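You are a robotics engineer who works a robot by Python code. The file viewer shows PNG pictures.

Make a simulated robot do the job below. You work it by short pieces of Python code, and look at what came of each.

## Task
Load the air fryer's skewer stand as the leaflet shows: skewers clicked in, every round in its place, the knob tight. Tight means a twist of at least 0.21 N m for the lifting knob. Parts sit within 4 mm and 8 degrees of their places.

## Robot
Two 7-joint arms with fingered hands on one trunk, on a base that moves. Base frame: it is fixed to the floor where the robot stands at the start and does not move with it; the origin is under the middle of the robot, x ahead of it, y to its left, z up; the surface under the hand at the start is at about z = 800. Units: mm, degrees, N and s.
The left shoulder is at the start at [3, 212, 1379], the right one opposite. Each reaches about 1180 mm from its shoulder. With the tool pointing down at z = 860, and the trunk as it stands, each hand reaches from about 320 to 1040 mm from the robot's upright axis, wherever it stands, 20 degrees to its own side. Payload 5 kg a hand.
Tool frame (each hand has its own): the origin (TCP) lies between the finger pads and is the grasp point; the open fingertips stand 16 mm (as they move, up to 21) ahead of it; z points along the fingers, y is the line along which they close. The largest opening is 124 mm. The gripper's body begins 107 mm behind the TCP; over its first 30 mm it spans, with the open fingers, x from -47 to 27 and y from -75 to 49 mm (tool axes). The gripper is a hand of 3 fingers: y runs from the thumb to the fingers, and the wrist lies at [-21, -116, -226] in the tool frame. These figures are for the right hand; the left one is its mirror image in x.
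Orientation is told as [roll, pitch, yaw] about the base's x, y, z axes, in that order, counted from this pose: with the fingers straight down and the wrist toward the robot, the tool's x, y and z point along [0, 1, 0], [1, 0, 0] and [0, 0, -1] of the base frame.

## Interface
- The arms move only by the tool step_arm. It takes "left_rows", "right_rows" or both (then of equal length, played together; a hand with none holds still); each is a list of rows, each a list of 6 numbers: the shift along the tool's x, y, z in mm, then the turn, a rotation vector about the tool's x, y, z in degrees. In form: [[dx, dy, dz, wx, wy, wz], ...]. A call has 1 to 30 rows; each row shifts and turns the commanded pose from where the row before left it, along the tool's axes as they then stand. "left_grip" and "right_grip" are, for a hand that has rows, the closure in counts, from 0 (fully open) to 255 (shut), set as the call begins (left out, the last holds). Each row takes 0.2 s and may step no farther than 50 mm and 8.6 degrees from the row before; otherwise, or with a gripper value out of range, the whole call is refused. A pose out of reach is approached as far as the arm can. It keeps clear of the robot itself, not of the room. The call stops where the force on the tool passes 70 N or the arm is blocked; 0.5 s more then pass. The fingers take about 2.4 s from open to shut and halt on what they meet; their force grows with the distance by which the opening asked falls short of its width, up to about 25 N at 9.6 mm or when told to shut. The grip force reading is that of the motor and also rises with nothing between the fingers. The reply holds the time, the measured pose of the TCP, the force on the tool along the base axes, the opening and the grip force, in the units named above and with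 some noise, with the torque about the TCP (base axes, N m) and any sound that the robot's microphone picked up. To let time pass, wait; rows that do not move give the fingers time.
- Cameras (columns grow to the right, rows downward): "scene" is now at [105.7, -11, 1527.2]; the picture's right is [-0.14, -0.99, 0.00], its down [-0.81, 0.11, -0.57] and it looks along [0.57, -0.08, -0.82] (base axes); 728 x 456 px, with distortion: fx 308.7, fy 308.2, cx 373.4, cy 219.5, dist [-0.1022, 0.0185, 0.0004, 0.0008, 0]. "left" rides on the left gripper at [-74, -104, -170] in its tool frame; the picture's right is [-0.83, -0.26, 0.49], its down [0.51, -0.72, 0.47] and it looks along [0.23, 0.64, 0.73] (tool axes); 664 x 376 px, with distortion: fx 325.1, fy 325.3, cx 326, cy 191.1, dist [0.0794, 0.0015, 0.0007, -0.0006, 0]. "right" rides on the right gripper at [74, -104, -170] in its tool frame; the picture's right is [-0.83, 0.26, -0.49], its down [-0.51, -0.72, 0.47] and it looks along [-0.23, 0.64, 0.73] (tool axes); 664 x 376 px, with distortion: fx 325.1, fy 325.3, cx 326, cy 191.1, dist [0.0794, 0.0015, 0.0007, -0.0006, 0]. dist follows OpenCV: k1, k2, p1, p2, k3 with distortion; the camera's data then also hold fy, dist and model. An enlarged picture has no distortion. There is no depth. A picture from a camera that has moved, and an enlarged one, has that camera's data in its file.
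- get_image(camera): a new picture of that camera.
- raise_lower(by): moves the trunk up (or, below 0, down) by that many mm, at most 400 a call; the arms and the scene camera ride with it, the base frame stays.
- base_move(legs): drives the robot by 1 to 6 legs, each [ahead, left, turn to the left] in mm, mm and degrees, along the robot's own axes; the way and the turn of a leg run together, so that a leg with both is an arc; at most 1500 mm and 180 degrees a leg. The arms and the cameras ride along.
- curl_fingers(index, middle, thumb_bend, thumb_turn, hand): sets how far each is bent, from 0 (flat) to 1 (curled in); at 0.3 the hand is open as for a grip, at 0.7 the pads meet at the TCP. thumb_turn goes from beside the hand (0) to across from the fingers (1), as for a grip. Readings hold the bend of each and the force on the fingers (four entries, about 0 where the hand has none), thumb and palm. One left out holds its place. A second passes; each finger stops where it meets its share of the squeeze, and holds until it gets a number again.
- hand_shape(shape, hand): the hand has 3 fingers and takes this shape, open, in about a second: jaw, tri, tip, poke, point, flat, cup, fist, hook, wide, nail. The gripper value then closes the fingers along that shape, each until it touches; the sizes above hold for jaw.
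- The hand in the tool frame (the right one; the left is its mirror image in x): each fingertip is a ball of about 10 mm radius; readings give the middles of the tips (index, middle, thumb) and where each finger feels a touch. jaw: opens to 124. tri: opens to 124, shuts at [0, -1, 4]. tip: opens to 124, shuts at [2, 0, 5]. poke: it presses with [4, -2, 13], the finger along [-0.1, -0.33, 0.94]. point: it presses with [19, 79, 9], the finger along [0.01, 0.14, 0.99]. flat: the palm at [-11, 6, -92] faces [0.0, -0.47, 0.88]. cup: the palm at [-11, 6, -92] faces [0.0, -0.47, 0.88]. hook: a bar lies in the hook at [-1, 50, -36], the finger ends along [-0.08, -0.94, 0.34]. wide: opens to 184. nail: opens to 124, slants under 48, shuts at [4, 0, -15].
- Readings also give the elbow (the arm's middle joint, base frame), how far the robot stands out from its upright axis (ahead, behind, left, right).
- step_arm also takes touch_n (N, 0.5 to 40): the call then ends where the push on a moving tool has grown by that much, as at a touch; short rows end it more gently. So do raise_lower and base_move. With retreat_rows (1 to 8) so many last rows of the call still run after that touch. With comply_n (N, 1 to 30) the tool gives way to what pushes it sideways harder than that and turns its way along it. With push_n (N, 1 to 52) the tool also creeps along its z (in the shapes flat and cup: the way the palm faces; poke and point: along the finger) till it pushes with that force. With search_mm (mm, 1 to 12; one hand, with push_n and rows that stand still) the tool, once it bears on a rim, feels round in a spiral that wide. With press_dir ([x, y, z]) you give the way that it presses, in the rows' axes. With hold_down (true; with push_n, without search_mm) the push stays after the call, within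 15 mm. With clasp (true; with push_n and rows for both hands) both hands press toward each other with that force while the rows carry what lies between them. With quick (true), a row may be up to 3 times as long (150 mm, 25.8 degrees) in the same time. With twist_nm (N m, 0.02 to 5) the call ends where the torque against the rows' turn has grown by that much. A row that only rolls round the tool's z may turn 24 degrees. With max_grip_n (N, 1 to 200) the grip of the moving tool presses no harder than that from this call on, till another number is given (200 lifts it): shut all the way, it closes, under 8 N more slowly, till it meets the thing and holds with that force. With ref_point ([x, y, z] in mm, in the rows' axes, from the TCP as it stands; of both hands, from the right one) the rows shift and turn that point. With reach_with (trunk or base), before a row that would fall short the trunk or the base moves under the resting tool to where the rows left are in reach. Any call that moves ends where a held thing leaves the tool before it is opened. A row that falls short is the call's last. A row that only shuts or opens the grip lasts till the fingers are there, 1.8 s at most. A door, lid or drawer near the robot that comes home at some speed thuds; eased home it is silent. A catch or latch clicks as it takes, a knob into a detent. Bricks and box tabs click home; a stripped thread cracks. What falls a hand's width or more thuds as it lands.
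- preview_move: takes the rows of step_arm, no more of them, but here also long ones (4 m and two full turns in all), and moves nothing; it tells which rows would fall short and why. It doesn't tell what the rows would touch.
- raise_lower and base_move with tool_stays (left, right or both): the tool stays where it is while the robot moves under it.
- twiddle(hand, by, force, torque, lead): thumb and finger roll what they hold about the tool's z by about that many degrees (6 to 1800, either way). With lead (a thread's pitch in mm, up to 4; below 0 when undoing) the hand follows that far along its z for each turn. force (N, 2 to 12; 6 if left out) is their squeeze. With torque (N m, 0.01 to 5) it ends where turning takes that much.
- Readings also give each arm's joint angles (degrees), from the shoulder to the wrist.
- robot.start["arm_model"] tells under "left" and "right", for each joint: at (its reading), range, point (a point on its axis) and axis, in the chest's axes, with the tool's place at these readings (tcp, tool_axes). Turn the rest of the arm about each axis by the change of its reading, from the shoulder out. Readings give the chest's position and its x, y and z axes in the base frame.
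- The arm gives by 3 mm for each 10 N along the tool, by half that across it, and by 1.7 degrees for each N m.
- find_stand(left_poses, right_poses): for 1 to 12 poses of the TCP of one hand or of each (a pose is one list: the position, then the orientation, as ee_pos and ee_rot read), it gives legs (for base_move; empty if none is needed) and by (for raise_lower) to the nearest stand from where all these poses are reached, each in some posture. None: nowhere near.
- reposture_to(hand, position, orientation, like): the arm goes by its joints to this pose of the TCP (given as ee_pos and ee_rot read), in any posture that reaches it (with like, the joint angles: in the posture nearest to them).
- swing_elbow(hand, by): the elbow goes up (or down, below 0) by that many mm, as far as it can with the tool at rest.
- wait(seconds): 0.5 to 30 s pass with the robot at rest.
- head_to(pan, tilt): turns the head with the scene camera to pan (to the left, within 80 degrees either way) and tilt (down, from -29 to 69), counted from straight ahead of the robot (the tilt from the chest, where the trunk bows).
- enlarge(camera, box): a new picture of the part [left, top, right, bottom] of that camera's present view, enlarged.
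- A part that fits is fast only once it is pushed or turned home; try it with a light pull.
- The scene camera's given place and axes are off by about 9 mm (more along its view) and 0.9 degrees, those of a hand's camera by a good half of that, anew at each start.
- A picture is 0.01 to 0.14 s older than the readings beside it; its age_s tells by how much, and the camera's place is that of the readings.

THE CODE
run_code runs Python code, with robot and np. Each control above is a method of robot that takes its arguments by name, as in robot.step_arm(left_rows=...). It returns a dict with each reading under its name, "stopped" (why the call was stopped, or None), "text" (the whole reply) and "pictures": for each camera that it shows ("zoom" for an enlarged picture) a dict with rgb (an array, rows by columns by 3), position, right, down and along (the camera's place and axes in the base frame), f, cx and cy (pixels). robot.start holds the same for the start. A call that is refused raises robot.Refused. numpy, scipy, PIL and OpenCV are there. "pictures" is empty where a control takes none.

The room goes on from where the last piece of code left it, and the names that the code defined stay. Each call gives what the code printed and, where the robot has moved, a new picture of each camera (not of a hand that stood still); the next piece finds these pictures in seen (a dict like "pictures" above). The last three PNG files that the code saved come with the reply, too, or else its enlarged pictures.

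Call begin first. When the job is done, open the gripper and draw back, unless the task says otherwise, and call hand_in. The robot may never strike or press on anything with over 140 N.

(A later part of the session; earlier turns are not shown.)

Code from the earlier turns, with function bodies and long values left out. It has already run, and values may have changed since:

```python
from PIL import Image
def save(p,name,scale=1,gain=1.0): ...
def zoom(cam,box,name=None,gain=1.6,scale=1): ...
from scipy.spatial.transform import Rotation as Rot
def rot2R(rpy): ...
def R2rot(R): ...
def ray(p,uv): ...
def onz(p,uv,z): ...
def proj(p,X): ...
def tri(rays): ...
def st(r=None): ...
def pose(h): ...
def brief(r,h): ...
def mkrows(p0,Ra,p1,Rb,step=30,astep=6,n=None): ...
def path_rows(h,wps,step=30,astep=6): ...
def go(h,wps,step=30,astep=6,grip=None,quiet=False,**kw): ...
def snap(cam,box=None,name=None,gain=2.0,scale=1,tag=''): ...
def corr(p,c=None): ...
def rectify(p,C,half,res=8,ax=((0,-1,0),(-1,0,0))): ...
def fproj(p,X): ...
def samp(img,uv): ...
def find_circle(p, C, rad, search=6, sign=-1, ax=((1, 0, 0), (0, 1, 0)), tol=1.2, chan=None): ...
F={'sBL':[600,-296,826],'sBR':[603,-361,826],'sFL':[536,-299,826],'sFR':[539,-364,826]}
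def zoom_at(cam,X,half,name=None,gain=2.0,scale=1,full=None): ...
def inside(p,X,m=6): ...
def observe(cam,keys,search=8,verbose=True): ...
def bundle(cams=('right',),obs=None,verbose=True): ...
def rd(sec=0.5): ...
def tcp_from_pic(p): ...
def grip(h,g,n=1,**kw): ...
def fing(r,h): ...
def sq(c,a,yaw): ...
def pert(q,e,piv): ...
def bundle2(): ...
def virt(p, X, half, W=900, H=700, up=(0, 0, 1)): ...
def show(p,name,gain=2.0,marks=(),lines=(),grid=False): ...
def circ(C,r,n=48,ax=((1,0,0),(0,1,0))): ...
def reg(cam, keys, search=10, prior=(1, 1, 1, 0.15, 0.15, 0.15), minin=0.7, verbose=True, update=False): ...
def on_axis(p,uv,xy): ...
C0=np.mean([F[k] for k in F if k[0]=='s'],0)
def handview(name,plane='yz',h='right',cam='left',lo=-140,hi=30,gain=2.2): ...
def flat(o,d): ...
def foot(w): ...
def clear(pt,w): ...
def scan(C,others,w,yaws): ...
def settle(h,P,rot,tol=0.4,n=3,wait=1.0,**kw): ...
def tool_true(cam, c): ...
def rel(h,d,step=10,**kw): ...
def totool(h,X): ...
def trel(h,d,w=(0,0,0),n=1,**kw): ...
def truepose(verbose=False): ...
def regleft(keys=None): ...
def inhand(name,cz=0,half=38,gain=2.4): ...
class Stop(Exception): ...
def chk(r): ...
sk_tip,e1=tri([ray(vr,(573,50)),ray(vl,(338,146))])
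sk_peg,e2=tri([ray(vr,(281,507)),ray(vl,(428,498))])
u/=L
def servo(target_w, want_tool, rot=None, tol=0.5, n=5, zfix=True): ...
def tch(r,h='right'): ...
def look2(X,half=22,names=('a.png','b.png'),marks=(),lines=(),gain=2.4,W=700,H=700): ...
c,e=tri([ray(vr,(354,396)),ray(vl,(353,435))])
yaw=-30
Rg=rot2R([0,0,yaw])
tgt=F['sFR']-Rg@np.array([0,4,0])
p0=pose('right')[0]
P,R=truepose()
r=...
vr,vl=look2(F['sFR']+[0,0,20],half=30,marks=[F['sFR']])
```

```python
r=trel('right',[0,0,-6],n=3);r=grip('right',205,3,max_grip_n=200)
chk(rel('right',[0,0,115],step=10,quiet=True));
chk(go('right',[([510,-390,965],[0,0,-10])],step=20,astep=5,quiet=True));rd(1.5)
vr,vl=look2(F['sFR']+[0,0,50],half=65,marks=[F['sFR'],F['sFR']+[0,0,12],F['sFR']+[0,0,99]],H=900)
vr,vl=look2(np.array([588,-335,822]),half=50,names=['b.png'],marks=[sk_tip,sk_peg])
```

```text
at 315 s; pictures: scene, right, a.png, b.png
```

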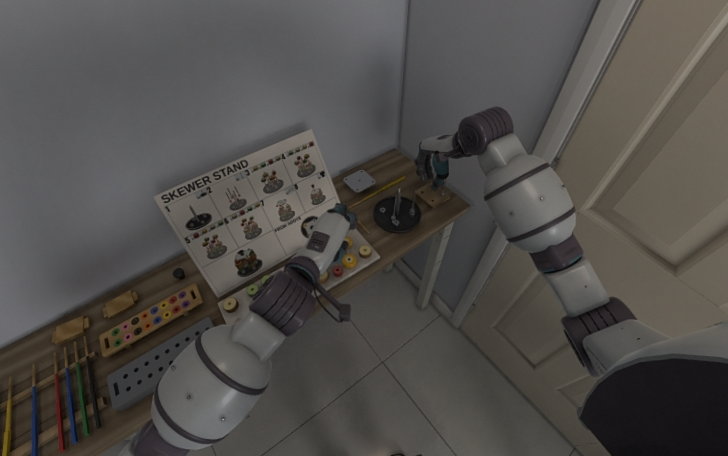

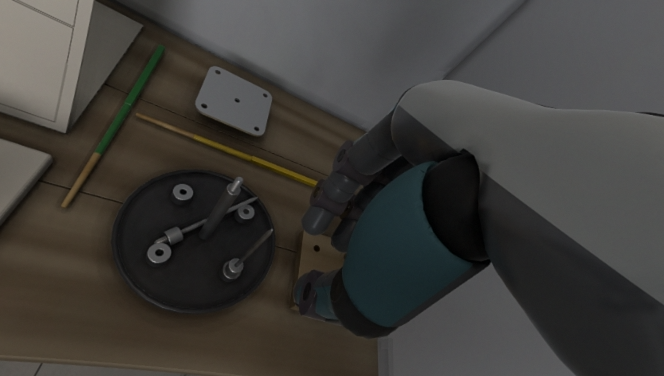

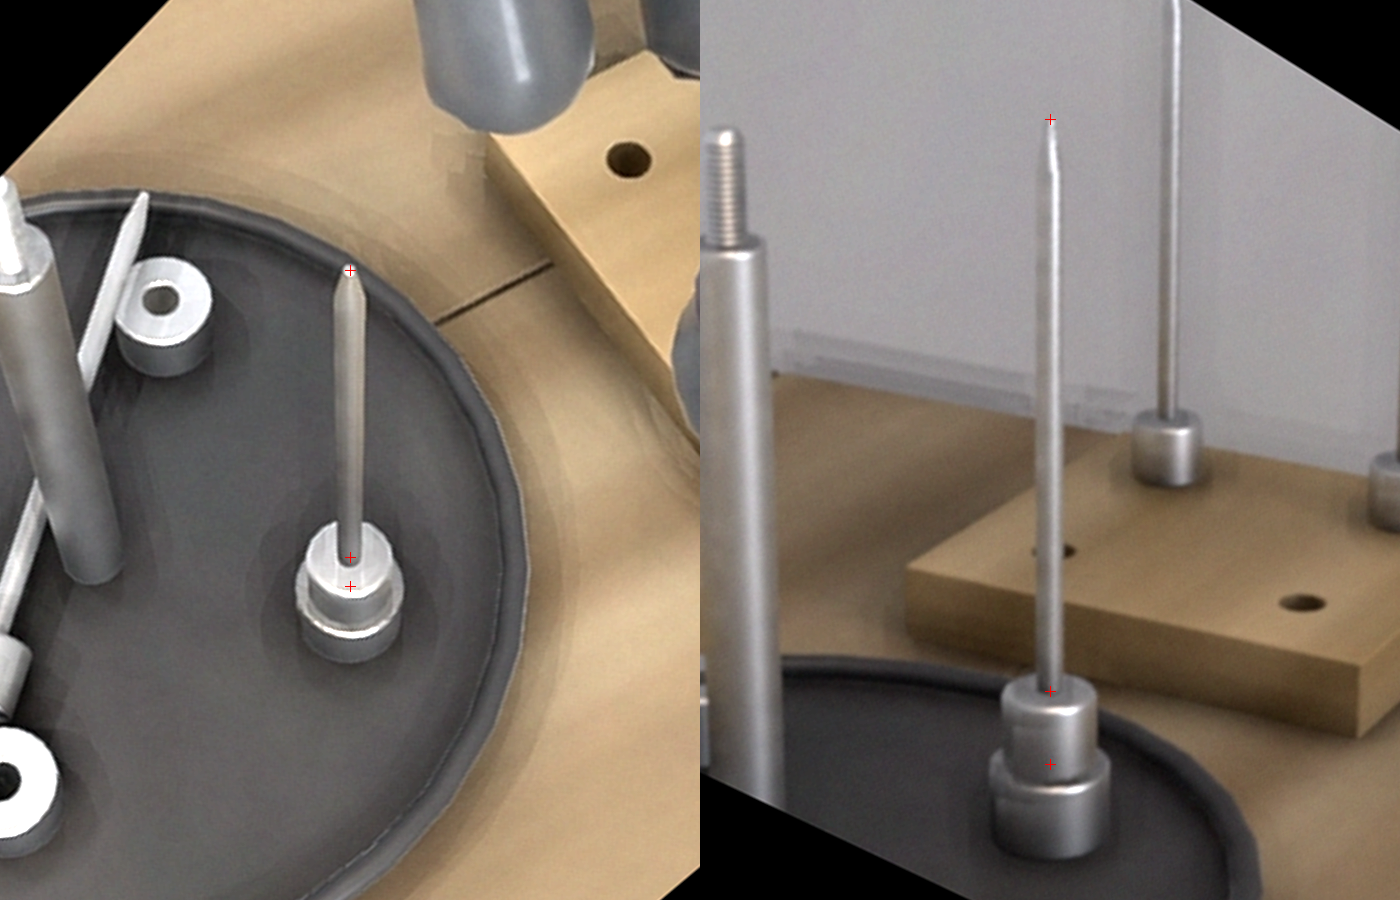

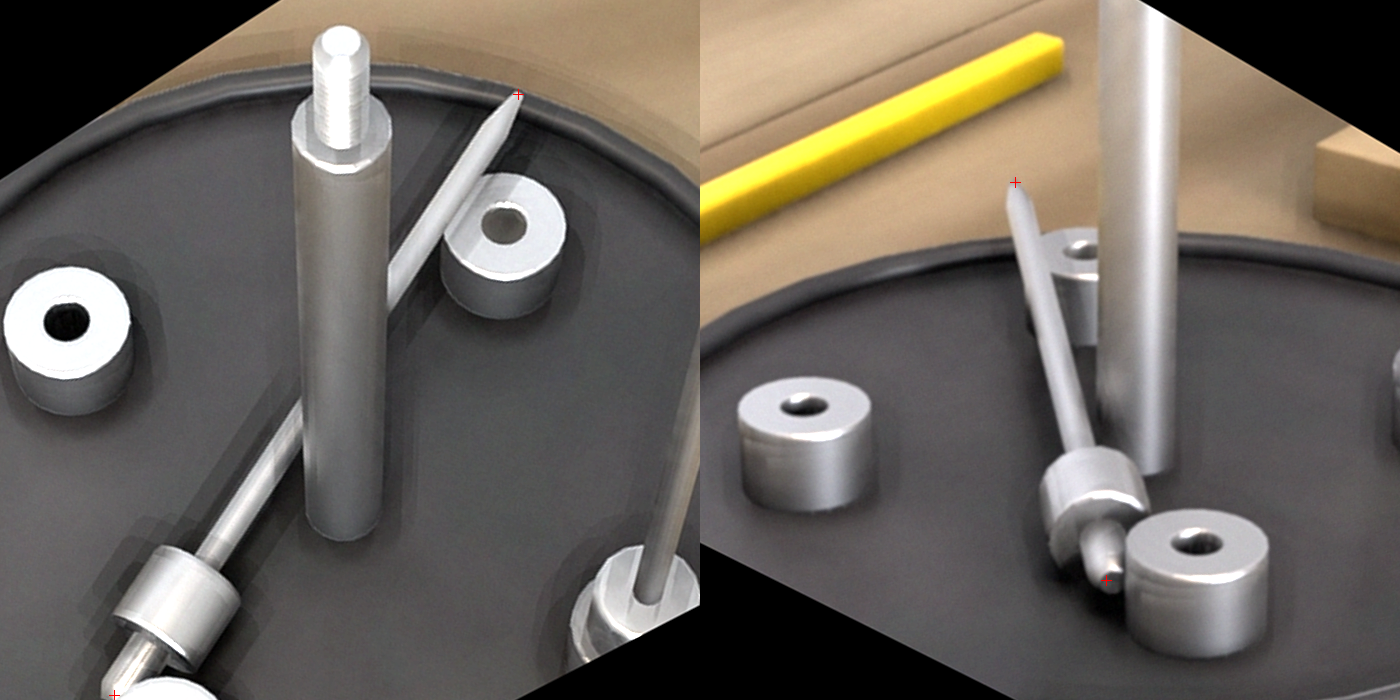

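```python
a_=np.array([u[0],u[1],0]);a_/=np.linalg.norm(a_);n_=np.array([-a_[1],a_[0],0])
Q=sk_tip-43.7*u
Rb=np.stack([-a_,n_,[0,0,-1]],1)@Rot.from_euler('y',20,degrees=True).as_matrix()
Rl=Rot.from_rotvec(-a_*np.radians(8)).as_matrix()@Rb
print(Q,R2rot(Rl),'z.n',Rl[:,2]@n_,'wrist',Q+Rl@np.array([-21,-116,-230]))
pin=np.array([1,-1.5,4.5])
Pg=Q-Rl@pin
wp=[([560,-350,975],None),(Pg+[0,0,140],Rl)]
print(robot.preview_move(right_rows=path_rows('right',wp+[(Pg,Rl)],step=50,astep=8))['text'])
st(robot.hand_shape(shape='tip',hand='right'));r=grip('right',228,3);tch(r)
r=chk(go('right',wp,step=15,astep=4));r=rd(1.5)
P,R=truepose(True);print(P-Pg)
handview('a.png',lo=-110,hi=150)
```

```text
[ 590.28 -337.3   824.21] [20.    8.   46.23] z.n -0.13077993598406568 wrist [ 601.99 -467.32 1047.27]
every row is in reach
right fingertips at the last pose, as now bent (base frame): [[598.0, -311.0, 825.0], [614.0, -328.0, 817.0], [576.0, -352.0, 828.0]]
  t 318.6 None ff [0.0, 0.0, 0.0, 0.0, 0.0, 0.1] tips [[2.8, 16.0, 4.9], [-12.9, -4.0, -56.3], [0.5, -17.2, 3.8]] touch None F [-0.15, 0.09, -0.1] 
t=322.9 stop=None pos=[594.5, -335.9, 967.7] rot=[20.1, 8.0, 46.6] F=[-0.2, -0.3, -0.3] T=[0.0, 0.01, 0.0] w=13.4 ff=0.1 elbow=[186.8, -337.9, 1112.8]
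   extra {"right joints allow a turn about the tool's z of": [110.0, -40.0]}
   sBL [-1.69 -1.06  0.  ] 8.96 0.88
   sBR [-1.69 -1.14  0.  ] 8.95 0.76
   sFL [-1.77 -1.04  0.  ] 8.95 1.0
   sFR [-1.75 -1.17  0.  ] 8.95 0.75
   pBL [ 3.39 -4.16  0.  ] 3.22 0.33
   pBR [2.94 0.41 0.  ] 3.75 0.31
   pFL [ 4.43 -3.6   0.  ] 3.7 0.39
   pFR [-3.01 -0.19  0.  ] 3.87 0.33
   pC [4.19 2.   0.  ] 3.71 0.4
  reg right ['sBL', 'sBR', 'sFL', 'sFR'] [ 2.94  1.1   2.63  0.07  0.62 -0.1 ] res [-0.    0.02  0.02 -0.01 -0.    0.01 -0.01 -0.02]
[  0.21   2.21 139.69]
at 324 s; pictures: scene, right, a.png
```

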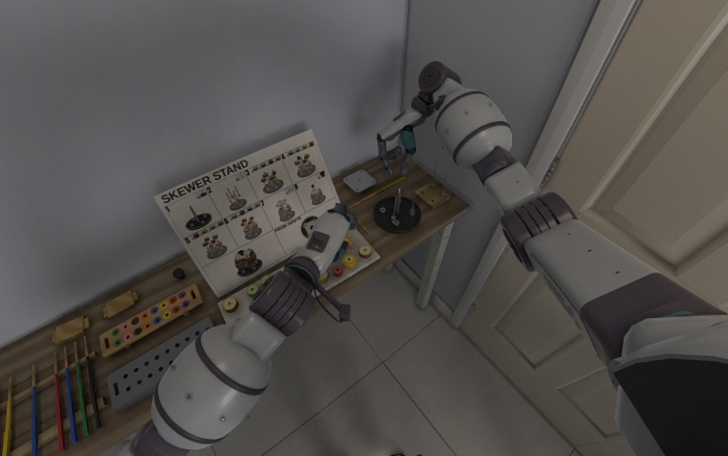

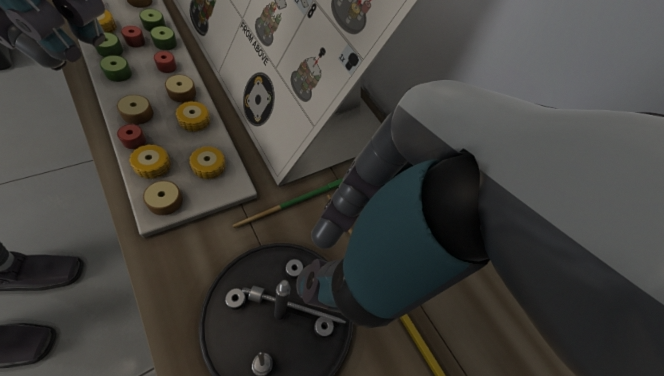

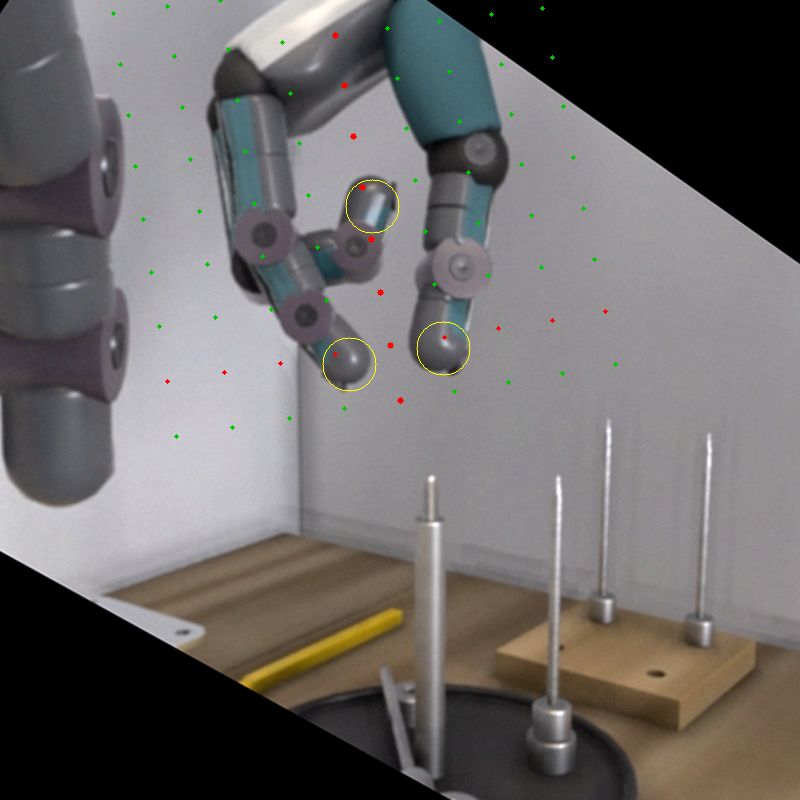

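```python
Rl=Rot.from_rotvec(-a_*np.radians(5)).as_matrix()@Rb
Pg=Q-Rl@pin
off=P-pose('right')[0]
r=chk(go('right',[(Pg-off+[0,0,120],Rl)],step=10,astep=2,touch_n=3,quiet=True));rd(1)
P,R=truepose();print(P-Pg)
p0=pose('right')[0]
r=chk(go('right',[(p0+Pg+[0,0,118]-P,None),(p0+Pg+[0,0,16]-P,None)],step=5,touch_n=2));rd(1.2)
vr,vl=look2(Q+[0,0,12],half=40,marks=[Q]);P,R=truepose();print(P-Pg,R.T@(Q-P))
```

```text
[ -0.16  -2.88 121.27]
t=331.3 stop=None pos=[593.9, -337.6, 843.8] rot=[20.2, 5.0, 46.3] F=[0.4, -0.1, -0.3] T=[-0.01, -0.02, 0.02] w=13.4 ff=0.1 elbow=[186.7, -312.5, 1087.4]
   extra {"right joints allow a turn about the tool's z of": [140.0, -20.0]}
[ 0.82 -1.25 15.51] [-2.95  0.19 19.49]
at 332 s; pictures: scene, right, a.png
```

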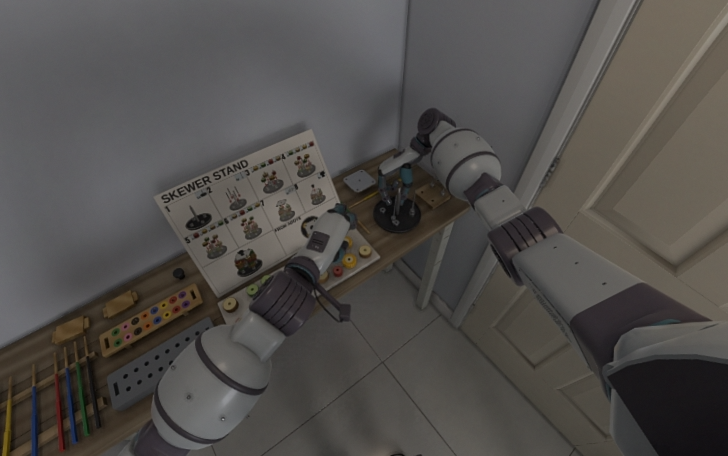

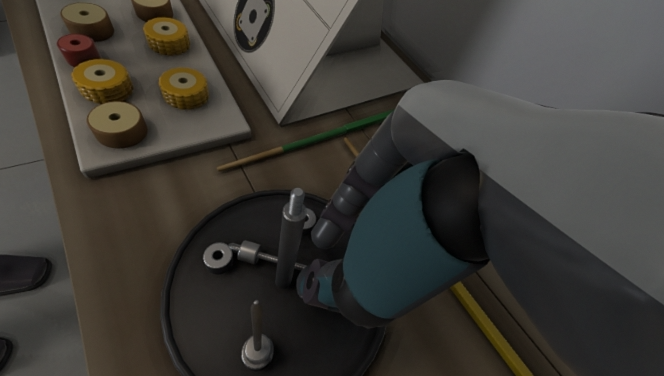

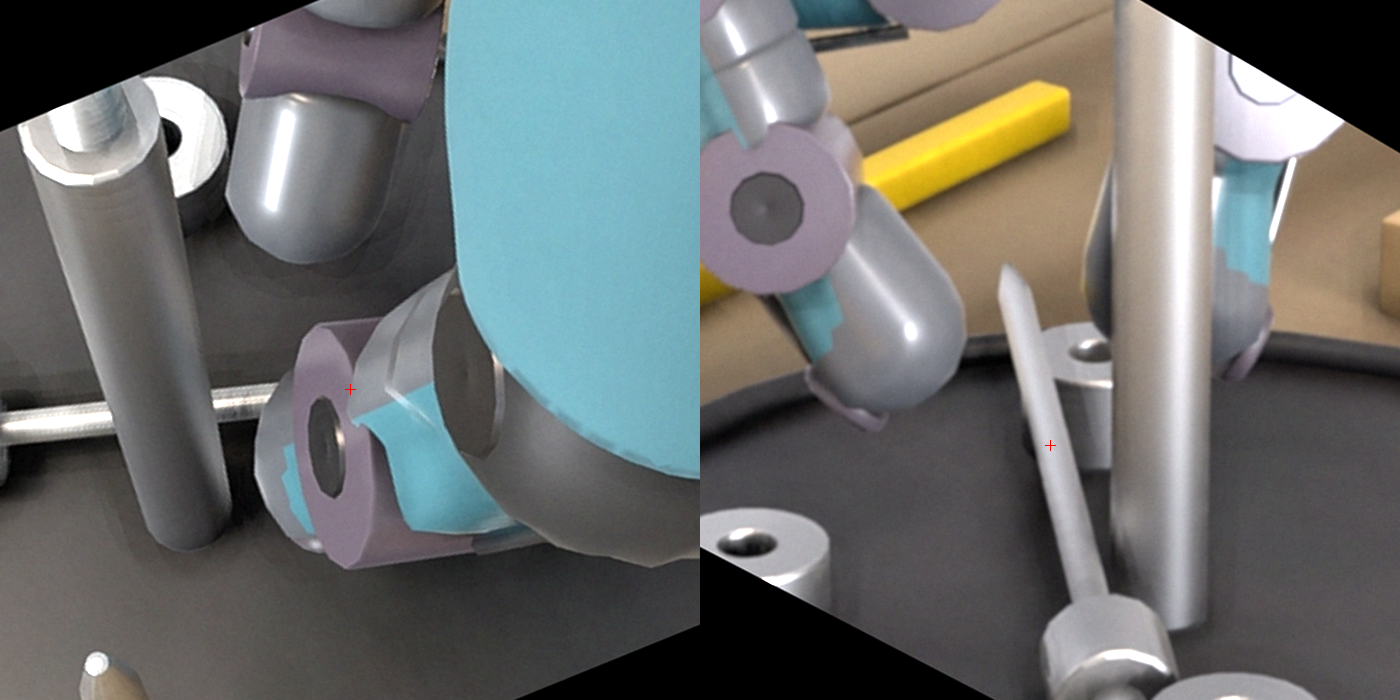

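```python
p0=pose('right')[0];d=Pg-P-0.5*n_
r=go('right',[(p0+[d[0],d[1],-4],None),(p0+d+[0,0,-1],None)],step=1,touch_n=1.5);r=rd(1.2);tch(r)
vr,vl=look2(Q+[0,0,5],half=25,marks=[Q]);P,R=truepose();print(P-Pg,R.T@(Q-P))
for t in r['right_fingertips']:
    w=P+R@np.array(t)-Q;print(np.array([w@a_,w@n_,w[2]]))
```

```text
t=336.4 stop=None pos=[590.4, -336.1, 828.1] rot=[20.2, 5.0, 46.3] F=[0.3, 0.1, -0.1] T=[0.01, 0.01, 0.03] w=13.4 ff=0.0 elbow=[186.1, -308.9, 1085.7]
   extra {"right joints allow a turn about the tool's z of": [150.0, -20.0]}
  t 337.6 None ff [0.1, 0.0, 0.1, 0.0, 0.1, 0.1] tips [[2.8, 16.0, 4.9], [-12.9, -4.0, -56.3], [-0.2, -18.7, 4.0]] touch None F [-0.17, -0.09, 0.0] 
[-3.43  1.26  0.04] [-2.13 -0.05  3.27]
[-5.21 15.99 -1.23]
[30.69  0.68 52.32]
[ -2.04 -18.59   1.62]
at 338 s; pictures: scene, right, a.png
```

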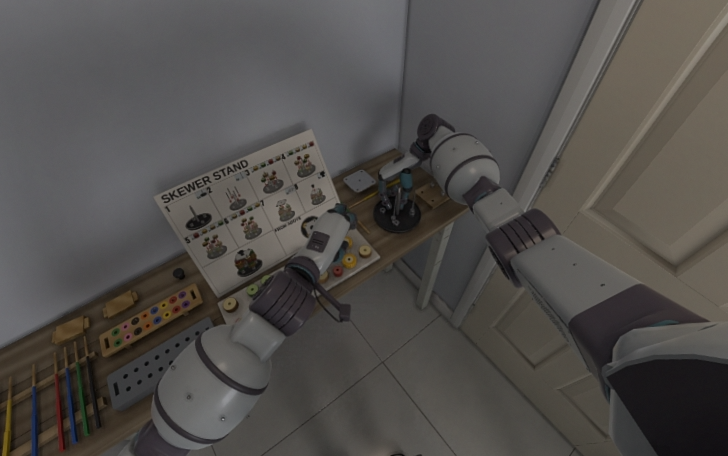

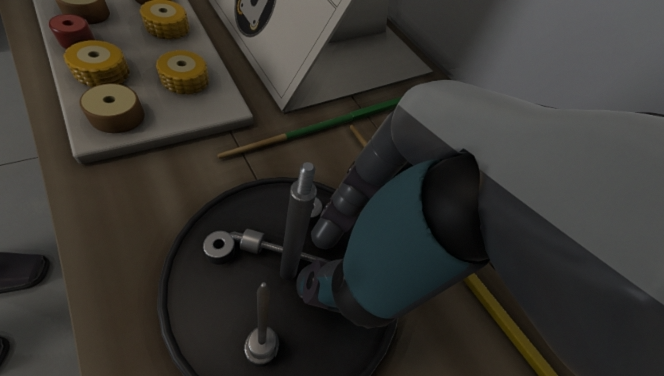

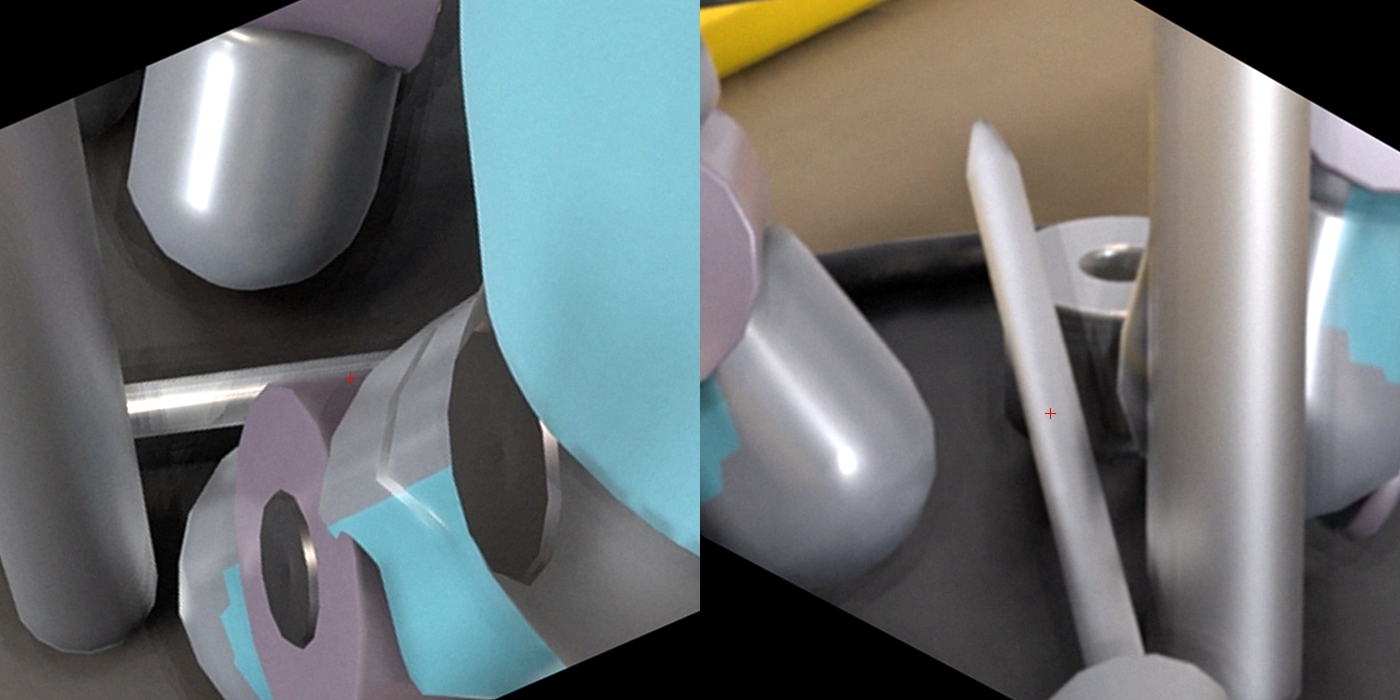

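```python
def tipsrel():
    P,R=truepose();o=[]
    for t in st()['right_fingertips']:
        w=P+R@np.array(t)-Q;o.append([w@a_,w@n_,w[2]])
    o=np.array(o)[[0,2]];print(o.ravel());return o
r=rel('right',1.5*a_+[0,0,-0.8],step=1,touch_n=1.5);r=rd(1);tch(r)
o=tipsrel()
if -1.8<o[:,2].mean()<0.5:
    r=grip('right',238,3);tch(r);o=tipsrel()
    r=grip('right',255,5,max_grip_n=5);tch(r);r=rd(1);tch(r);o=tipsrel()
vr,vl=look2(Q+[0,0,5],half=25,marks=[Q])
```

```text
t=339.0 stop=stopped in row 2 (right hand): the force on the tool changed by as much as was asked; the commanded pose now lies on the row's line, as far along as the tool got pos=[593.2, -335.1, 827.8] rot=[20.2, 5.0, 46.3] F=[0.0, -0.6, 1.0] T=[0.0, 0.02, -0.06] w=13.5 ff=0.2 elbow=[188.5, -309.3, 1086.4]
   extra {"right joints allow a turn about the tool's z of": [150.0, -20.0], 'stopped in row 2 (right hand)': "the force on the tool changed by as much as was asked; the commanded pose now lies on the row's line, as far along as the tool got"}
  t 340.0 None ff [2.3, 0.0, 0.1, 0.0, 0.1, 0.0] tips [[2.1, 16.1, 6.4], [-12.9, -4.0, -56.3], [-0.2, -18.7, 4.0]] touch [[-5.1, 16.7, 16.0], None, None] F [0.08, 0.4, 0.66] 
[ -2.45  18.09  -2.44   0.57 -16.46   1.98]
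  t 340.9 None ff [0.0, 0.0, 0.0, 0.0, 0.0, 0.1] tips [[2.7, 13.1, 4.5], [-12.9, -4.0, -56.3], [-0.5, -15.6, 3.9]] touch None F [0.41, 0.14, 1.43] 
[ -3.04  15.87  -2.17   0.21 -12.77  -0.22]
  t 342.6 None ff [0.0, 0.0, 0.1, 0.1, 0.1, 0.0] tips [[4.1, 4.7, 4.8], [-12.8, -3.8, -64.8], [-0.4, -6.7, 4.2]] touch None F [0.24, -0.04, 0.46] 
  t 343.6 None ff [0.0, 0.0, 0.1, 0.0, 0.1, 0.0] tips [[4.1, 6.0, 4.3], [-12.8, -3.8, -64.8], [-0.4, -6.7, 4.2]] touch None F [-0.24, -0.29, 1.72] 
[-6.1   7.87 -0.02 -1.83 -4.9  -0.38]
at 344 s; pictures: scene, right, a.png
```

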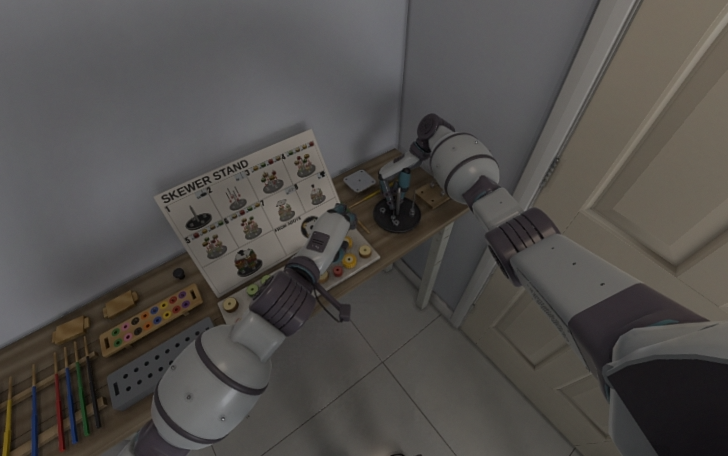

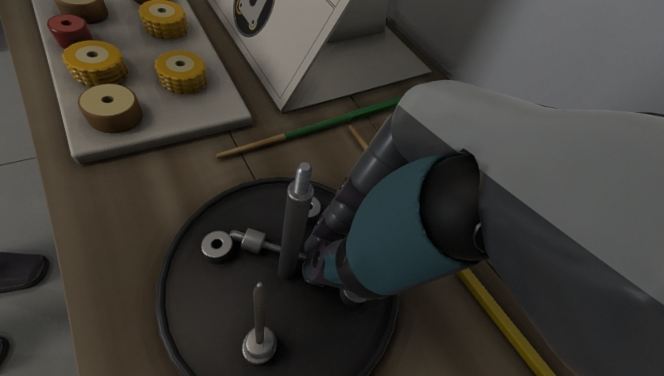

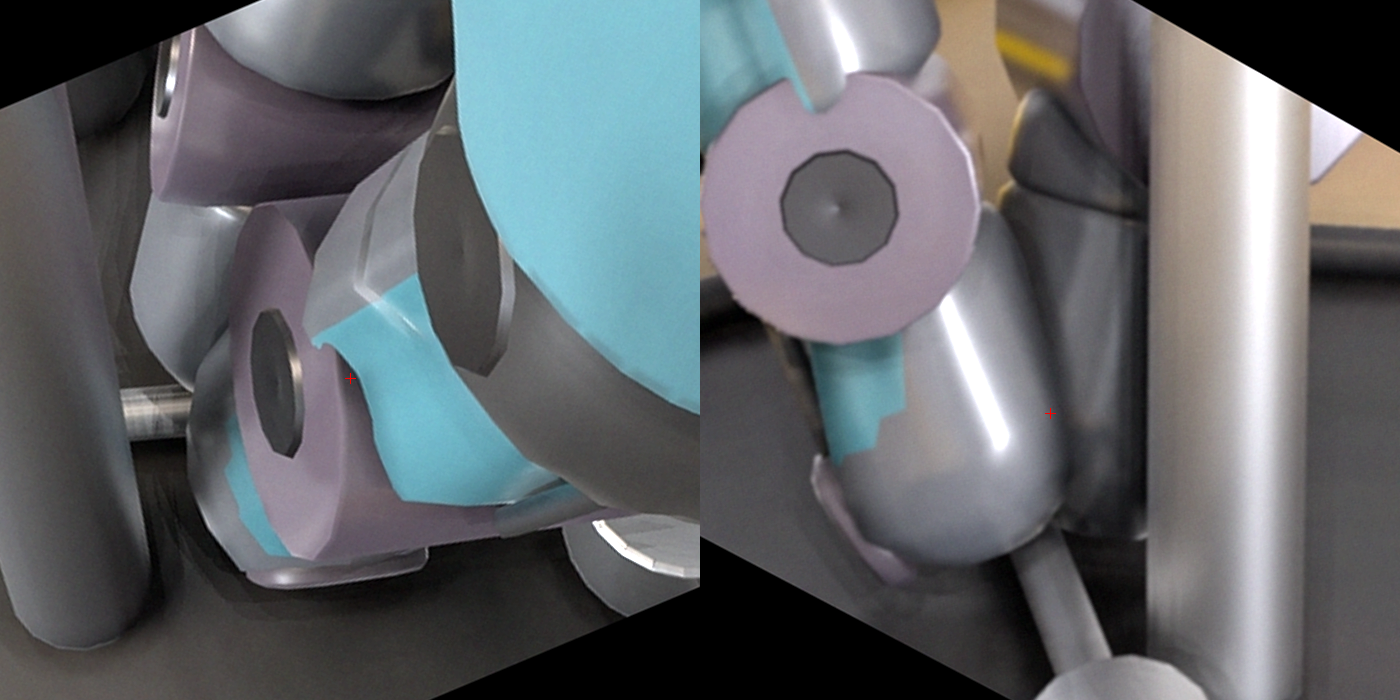

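```python
r=chk(rel('right',[1,-1,6],step=2,quiet=True))
r=grip('right',228,3,max_grip_n=200);tch(r)
r=chk(rel('right',[0,0,135],step=8,touch_n=3,quiet=True))
chk(go('right',[([540,-370,970],[0,0,20]),([510,-390,965],[0,0,-10])],step=20,astep=5,quiet=True));rd(1.5)
cr=reg('right',list(F),search=4)
vr,vl=look2(np.array([583,-330,818]),half=58,marks=[F[k] for k in F])
```

```text
t 346.5 None ff [0.0, 0.0, 0.0, 0.1, 0.0, 0.0] tips [[2.2, 16.8, 5.9], [-12.5, -3.4, -56.8], [0.5, -17.2, 3.9]] touch None F [0.0, -0.03, -0.2] 
   sBL [-1.5  -1.08  0.  ] 8.96 1.0
   sBR [-1.55 -0.95  0.  ] 8.94 0.97
   sFL [-1.44 -0.99  0.  ] 8.95 1.0
   sFR [-1.47 -0.9   0.  ] 8.94 0.72
   pBL [-1.68 -1.21  0.  ] 3.55 0.86
   pBR [-1.71 -1.15  0.  ] 3.56 0.89
   pFL [-1.6  -1.17  0.  ] 3.54 0.97
   pFR [-1.65 -1.09  0.  ] 3.54 0.96
   pC [-1.65 -1.16  0.  ] 3.54 0.88
  reg right ['sBL', 'sBR', 'sFL', 'sFR', 'pBL', 'pBR', 'pFL', 'pFR', 'pC'] [ 2.23  0.23  1.59 -0.02  0.49 -0.1 ] res [-0.03 -0.01  0.02  0.    0.01 -0.01  0.01  0.    0.02  0.   -0.   -0.   -0.01  0.01 -0.    0.   -0.01  0.  ]
at 357 s; pictures: scene, right, a.png
```

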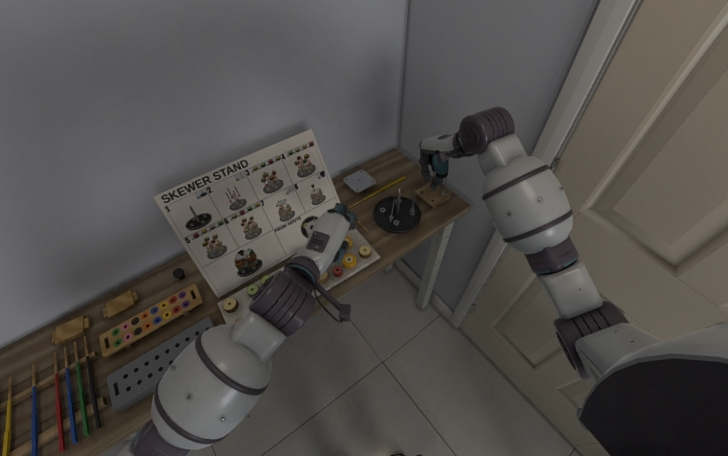

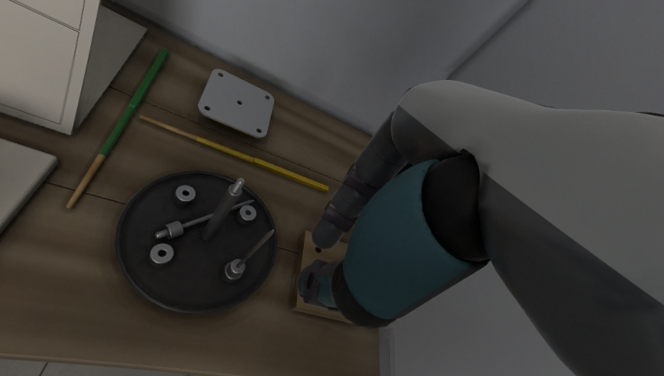

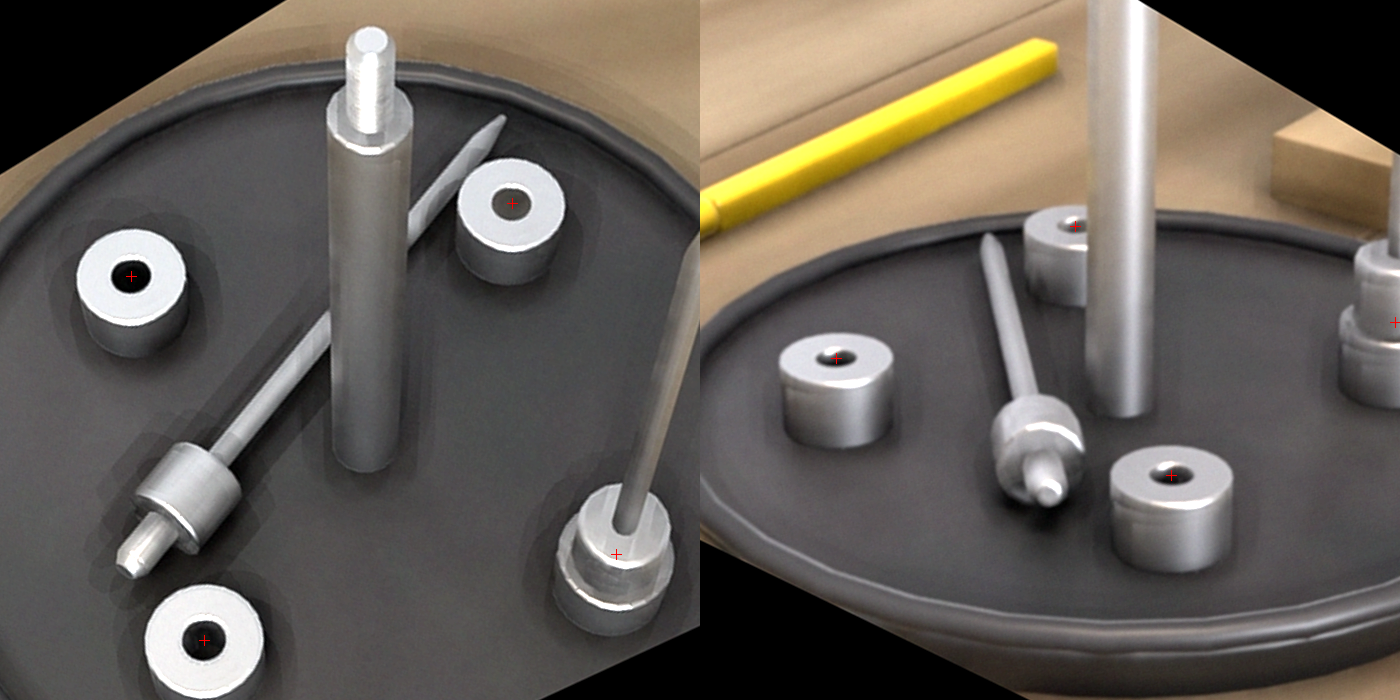

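```python
sk_tip,e1=tri([ray(vr,(503,118)),ray(vl,(289,235))]);sk_peg,e2=tri([ray(vr,(129,571)),ray(vl,(349,493))])
u=(sk_tip-sk_peg);L=np.linalg.norm(u);u/=L
a_=np.array([u[0],u[1],0]);a_/=np.linalg.norm(a_);n_=np.array([-a_[1],a_[0],0])
print(sk_tip,e1,sk_peg,e2,L,u,np.degrees(np.arctan2(u[1],u[0])),np.degrees(np.arcsin(u[2])))
for k,X in [('post',C0)]+[(k,F[k]) for k in F if k[0]=='s']: print(k,(X-sk_tip)@a_,(X-sk_tip)@n_)
chk(go('right',[([480,-330,960],[0,0,30]),([440,-330,900],[0,0,15])],step=20,astep=5,quiet=True));rd(1)
r=st(robot.hand_shape(shape='nail',hand='right'));fing(r,'right')
ims=[]
for g in [200,226,255]:
    r=grip('right',g,4,max_grip_n=5);fing(r,'right');handview('t.png',lo=-70,hi=20);ims.append(np.array(Image.open('t.png').resize((600,600))))
Image.fromarray(np.hstack(ims)).save('a.png');import os;os.remove('t.png')
```

```text
[ 625.87 -364.83  814.65] [0.052771345435963984, 0.052771345436078955] [ 549.48 -289.11  820.35] [0.20779111927290447, 0.20779111927278793] 107.71190869111835 [ 0.71 -0.7  -0.05] -44.7498248521544 -3.0310900174980633
post -65.14122044269861 -15.642862693329239
sBL -67.13619284560014 30.203929754266746
sBR -19.29442799510258 -13.64789029042767
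sFL -110.98801289029463 -17.637835096230816
sFR -63.14624803979707 -61.48965514092523
  t 362.0 nail w 112.0 ff 0.1 [0.0, 0.0, 0.0, 0.1, 0.1, 0.0] tips [[0.0, 70.0, 3.4], [-12.5, -3.4, -56.8], [0.3, -71.6, 2.6]] bend [0.31, 0.93, 0.33, 0.98] {}
  t 365.1 nail w 27.3 ff 0.1 [0.0, 0.0, 0.1, 0.1, 0.0, 0.1] tips [[4.9, 24.2, -14.0], [-12.5, -3.4, -56.8], [3.3, -23.1, -15.5]] bend [0.71, 0.93, 0.5, 1.0] {'left_mean force': [-0.09, 0.0, -0.05], 'right_mean force': [0.04, -0.04, -0.08], "right joints allow a turn about the tool's z of": [140.0, -180.0]}
  t 366.7 nail w 14.3 ff 0.1 [0.1, 0.0, 0.0, 0.0, 0.1, 0.1] tips [[4.7, 17.1, -14.6], [-12.5, -3.4, -56.8], [3.9, -18.2, -16.7]] bend [0.73, 0.93, 0.5, 1.0] {'left_mean force': [-0.1, 0.06, 0.05], 'right_mean force': [0.19, 0.17, -0.11], "right joints allow a turn about the tool's z of": [140.0, -180.0]}
  t 368.4 nail w 0.0 ff 5.1 [0.0, 0.0, 0.0, 0.0, 0.0, 0.0] tips [[6.2, 6.4, -13.7], [-13.0, -4.5, -64.6], [3.0, -8.5, -17.0]] bend [0.76, 0.97, 0.55, 1.0] {'left_mean force': [-0.11, -0.01, 0.19], 'right_mean force': [-0.09, -0.17, -0.21], "right joints allow a turn about the tool's z of": [140.0, -180.0]}
at 368 s; pictures: scene, right, a.png
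```

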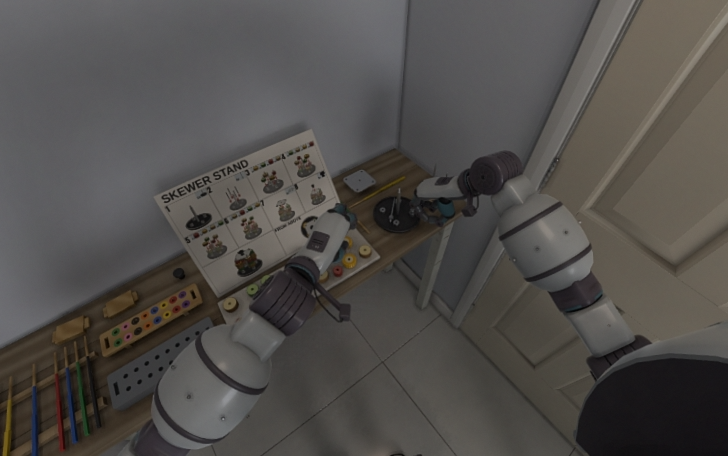

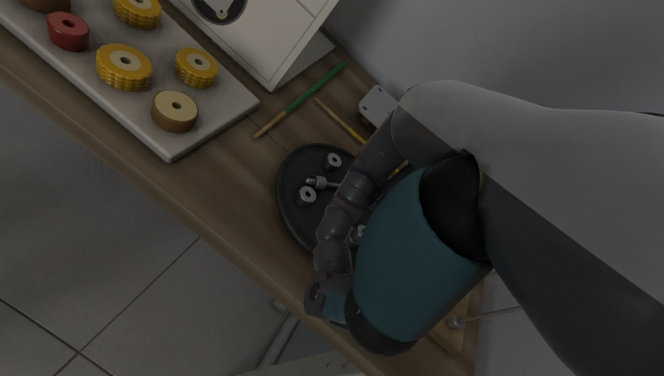

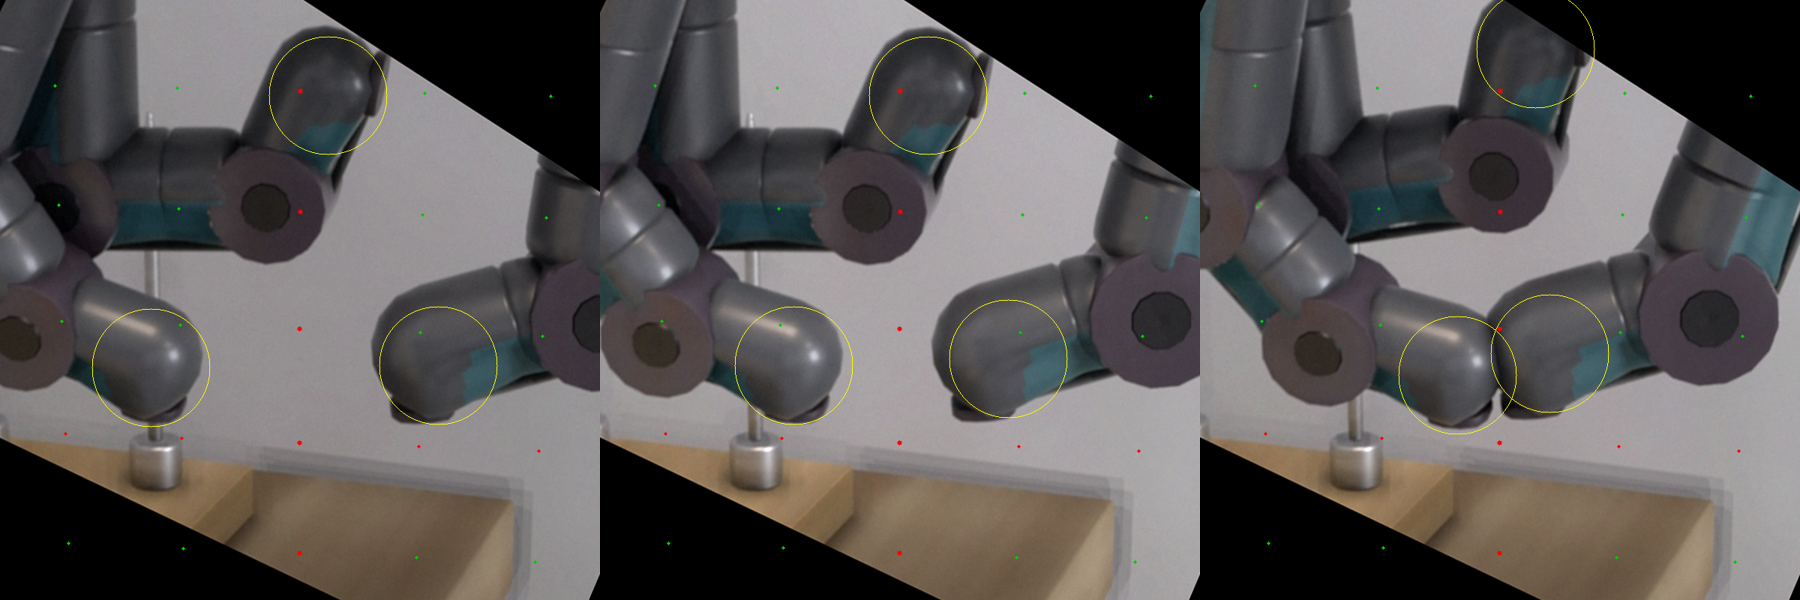

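```python
r=grip('right',200,2,max_grip_n=200)
st(robot.hand_shape(shape='tip',hand='right'));r=grip('right',211,3);tch(r)
Cc=sk_peg+16*u;Q=Cc+1.5*a_;Q[2]=823.0
Rl=np.stack([-a_,n_,[0,0,-1]],1)@Rot.from_euler('y',-14,degrees=True).as_matrix()
pin=np.array([1.3,0,4.5]);Pg=Q-Rl@pin;print(Cc,Pg,R2rot(Rl))
chk(go('right',[([440,-330,965],None),(Pg+[0,0,135],Rl)],step=15,astep=4,quiet=True));rd(1.5)
P,R=truepose();print(P-Pg)
p0=pose('right')[0]
r=chk(go('right',[(p0+Pg+[0,0,125]-P,None),(p0+Pg+[0,0,20]-P,None)],step=5,touch_n=2));rd(1.2)
vr,vl=look2(Q+[0,0,10],half=40,marks=[Cc]);o=tipsrel()
```

```text
t 373.5 None ff [0.0, 0.0, 0.0, 0.1, 0.0, 0.1] tips [[2.0, 19.9, 4.6], [-13.6, -3.5, -55.5], [-0.6, -21.0, 3.2]] touch None F [0.03, 0.03, -0.07] 
[ 560.83 -300.36  819.5 ] [ 562.02 -301.53  827.68] [-14.     0.    45.25]
[  2.82   2.   134.7 ]
t=383.6 stop=None pos=[560.9, -303.2, 849.6] rot=[-14.4, 0.3, 44.9] F=[0.4, 0.4, 0.0] T=[0.02, 0.0, 0.05] w=21.7 ff=0.0 elbow=[20.2, -323.8, 1002.4]
   extra {"right joints allow a turn about the tool's z of": [110.0, -160.0]}
[  0.48  18.31  22.24   2.4  -22.59  24.42]
at 385 s; pictures: scene, right, a.png
```

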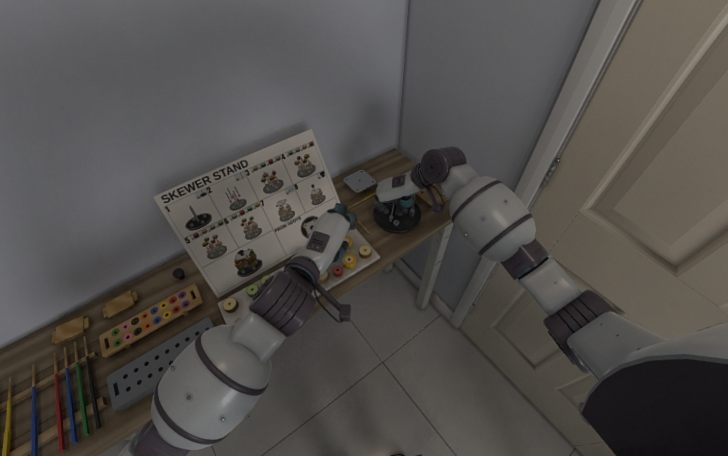

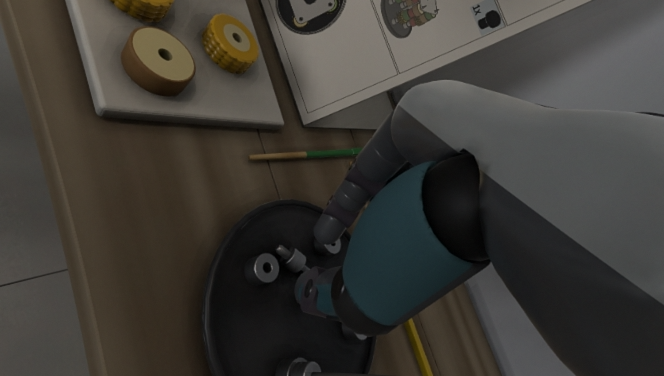

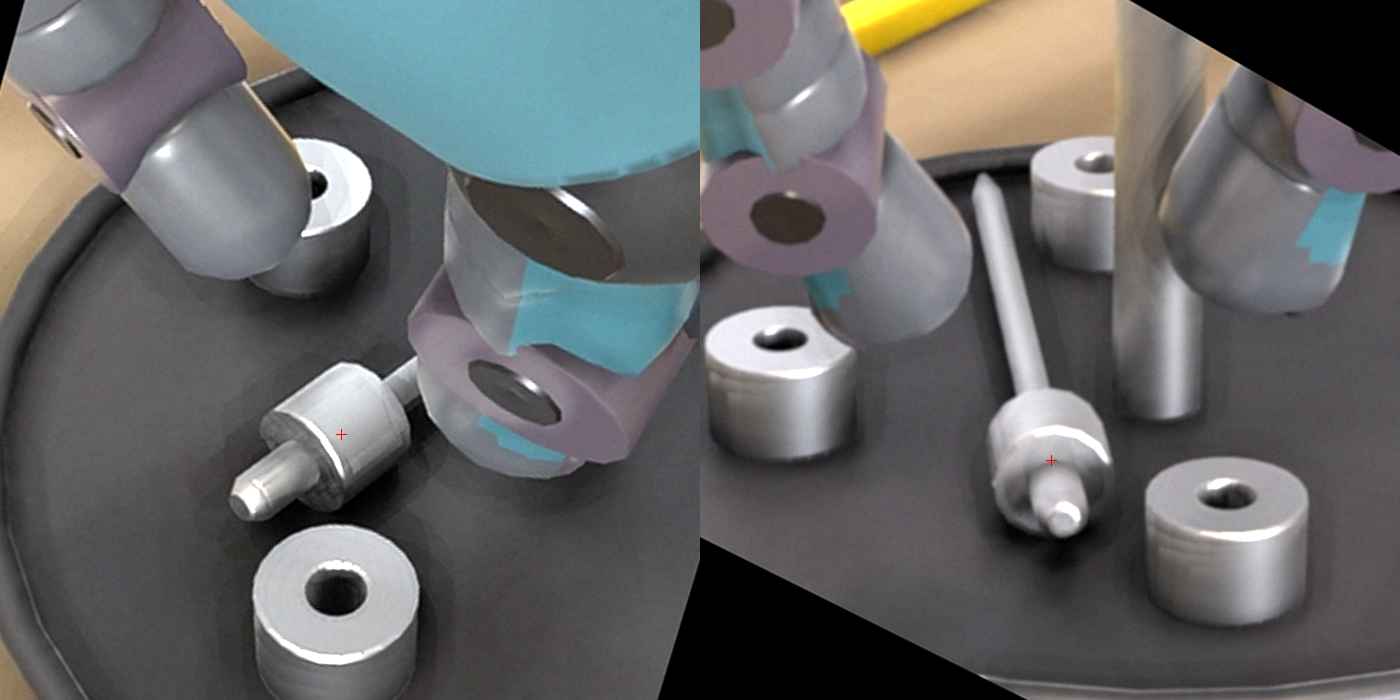

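```python
p0=pose('right')[0];d=-1.6*a_+2*n_
r=go('right',[(p0+d+[0,0,-8],None),(p0+d+[0,0,-25],None)],step=1,touch_n=1.2);r=rd(1.2);tch(r)
vr,vl=look2(Q+[0,0,0],half=28,marks=[Cc]);o=tipsrel()
```

```text
t=390.1 stop=stopped in row 24 (right hand): the force on the tool changed by as much as was asked; the commanded pose now lies on the row's line, as far along as the tool got pos=[560.9, -301.2, 828.3] rot=[-14.4, 0.3, 44.9] F=[-1.2, 0.5, 0.5] T=[0.0, 0.0, 0.01] w=21.8 ff=0.0 elbow=[16.3, -317.8, 997.8]
   extra {'right_touch': [[6.2, 22.5, 16.9], None, None], "right joints allow a turn about the tool's z of": [100.0, -160.0], 'stopped in row 24 (right hand)': "the force on the tool changed by as much as was asked; the commanded pose now lies on the row's line, as far along as the tool got"}
  t 391.3 None ff [0.2, 0.0, 0.1, 0.0, 0.0, 0.0] tips [[2.0, 19.9, 4.6], [-13.6, -3.5, -55.5], [-0.6, -21.0, 3.2]] touch None F [0.05, 0.37, 0.08] 
[ -0.77  20.03   1.13   1.16 -20.88   3.32]
at 391 s; pictures: scene, right, a.png
```

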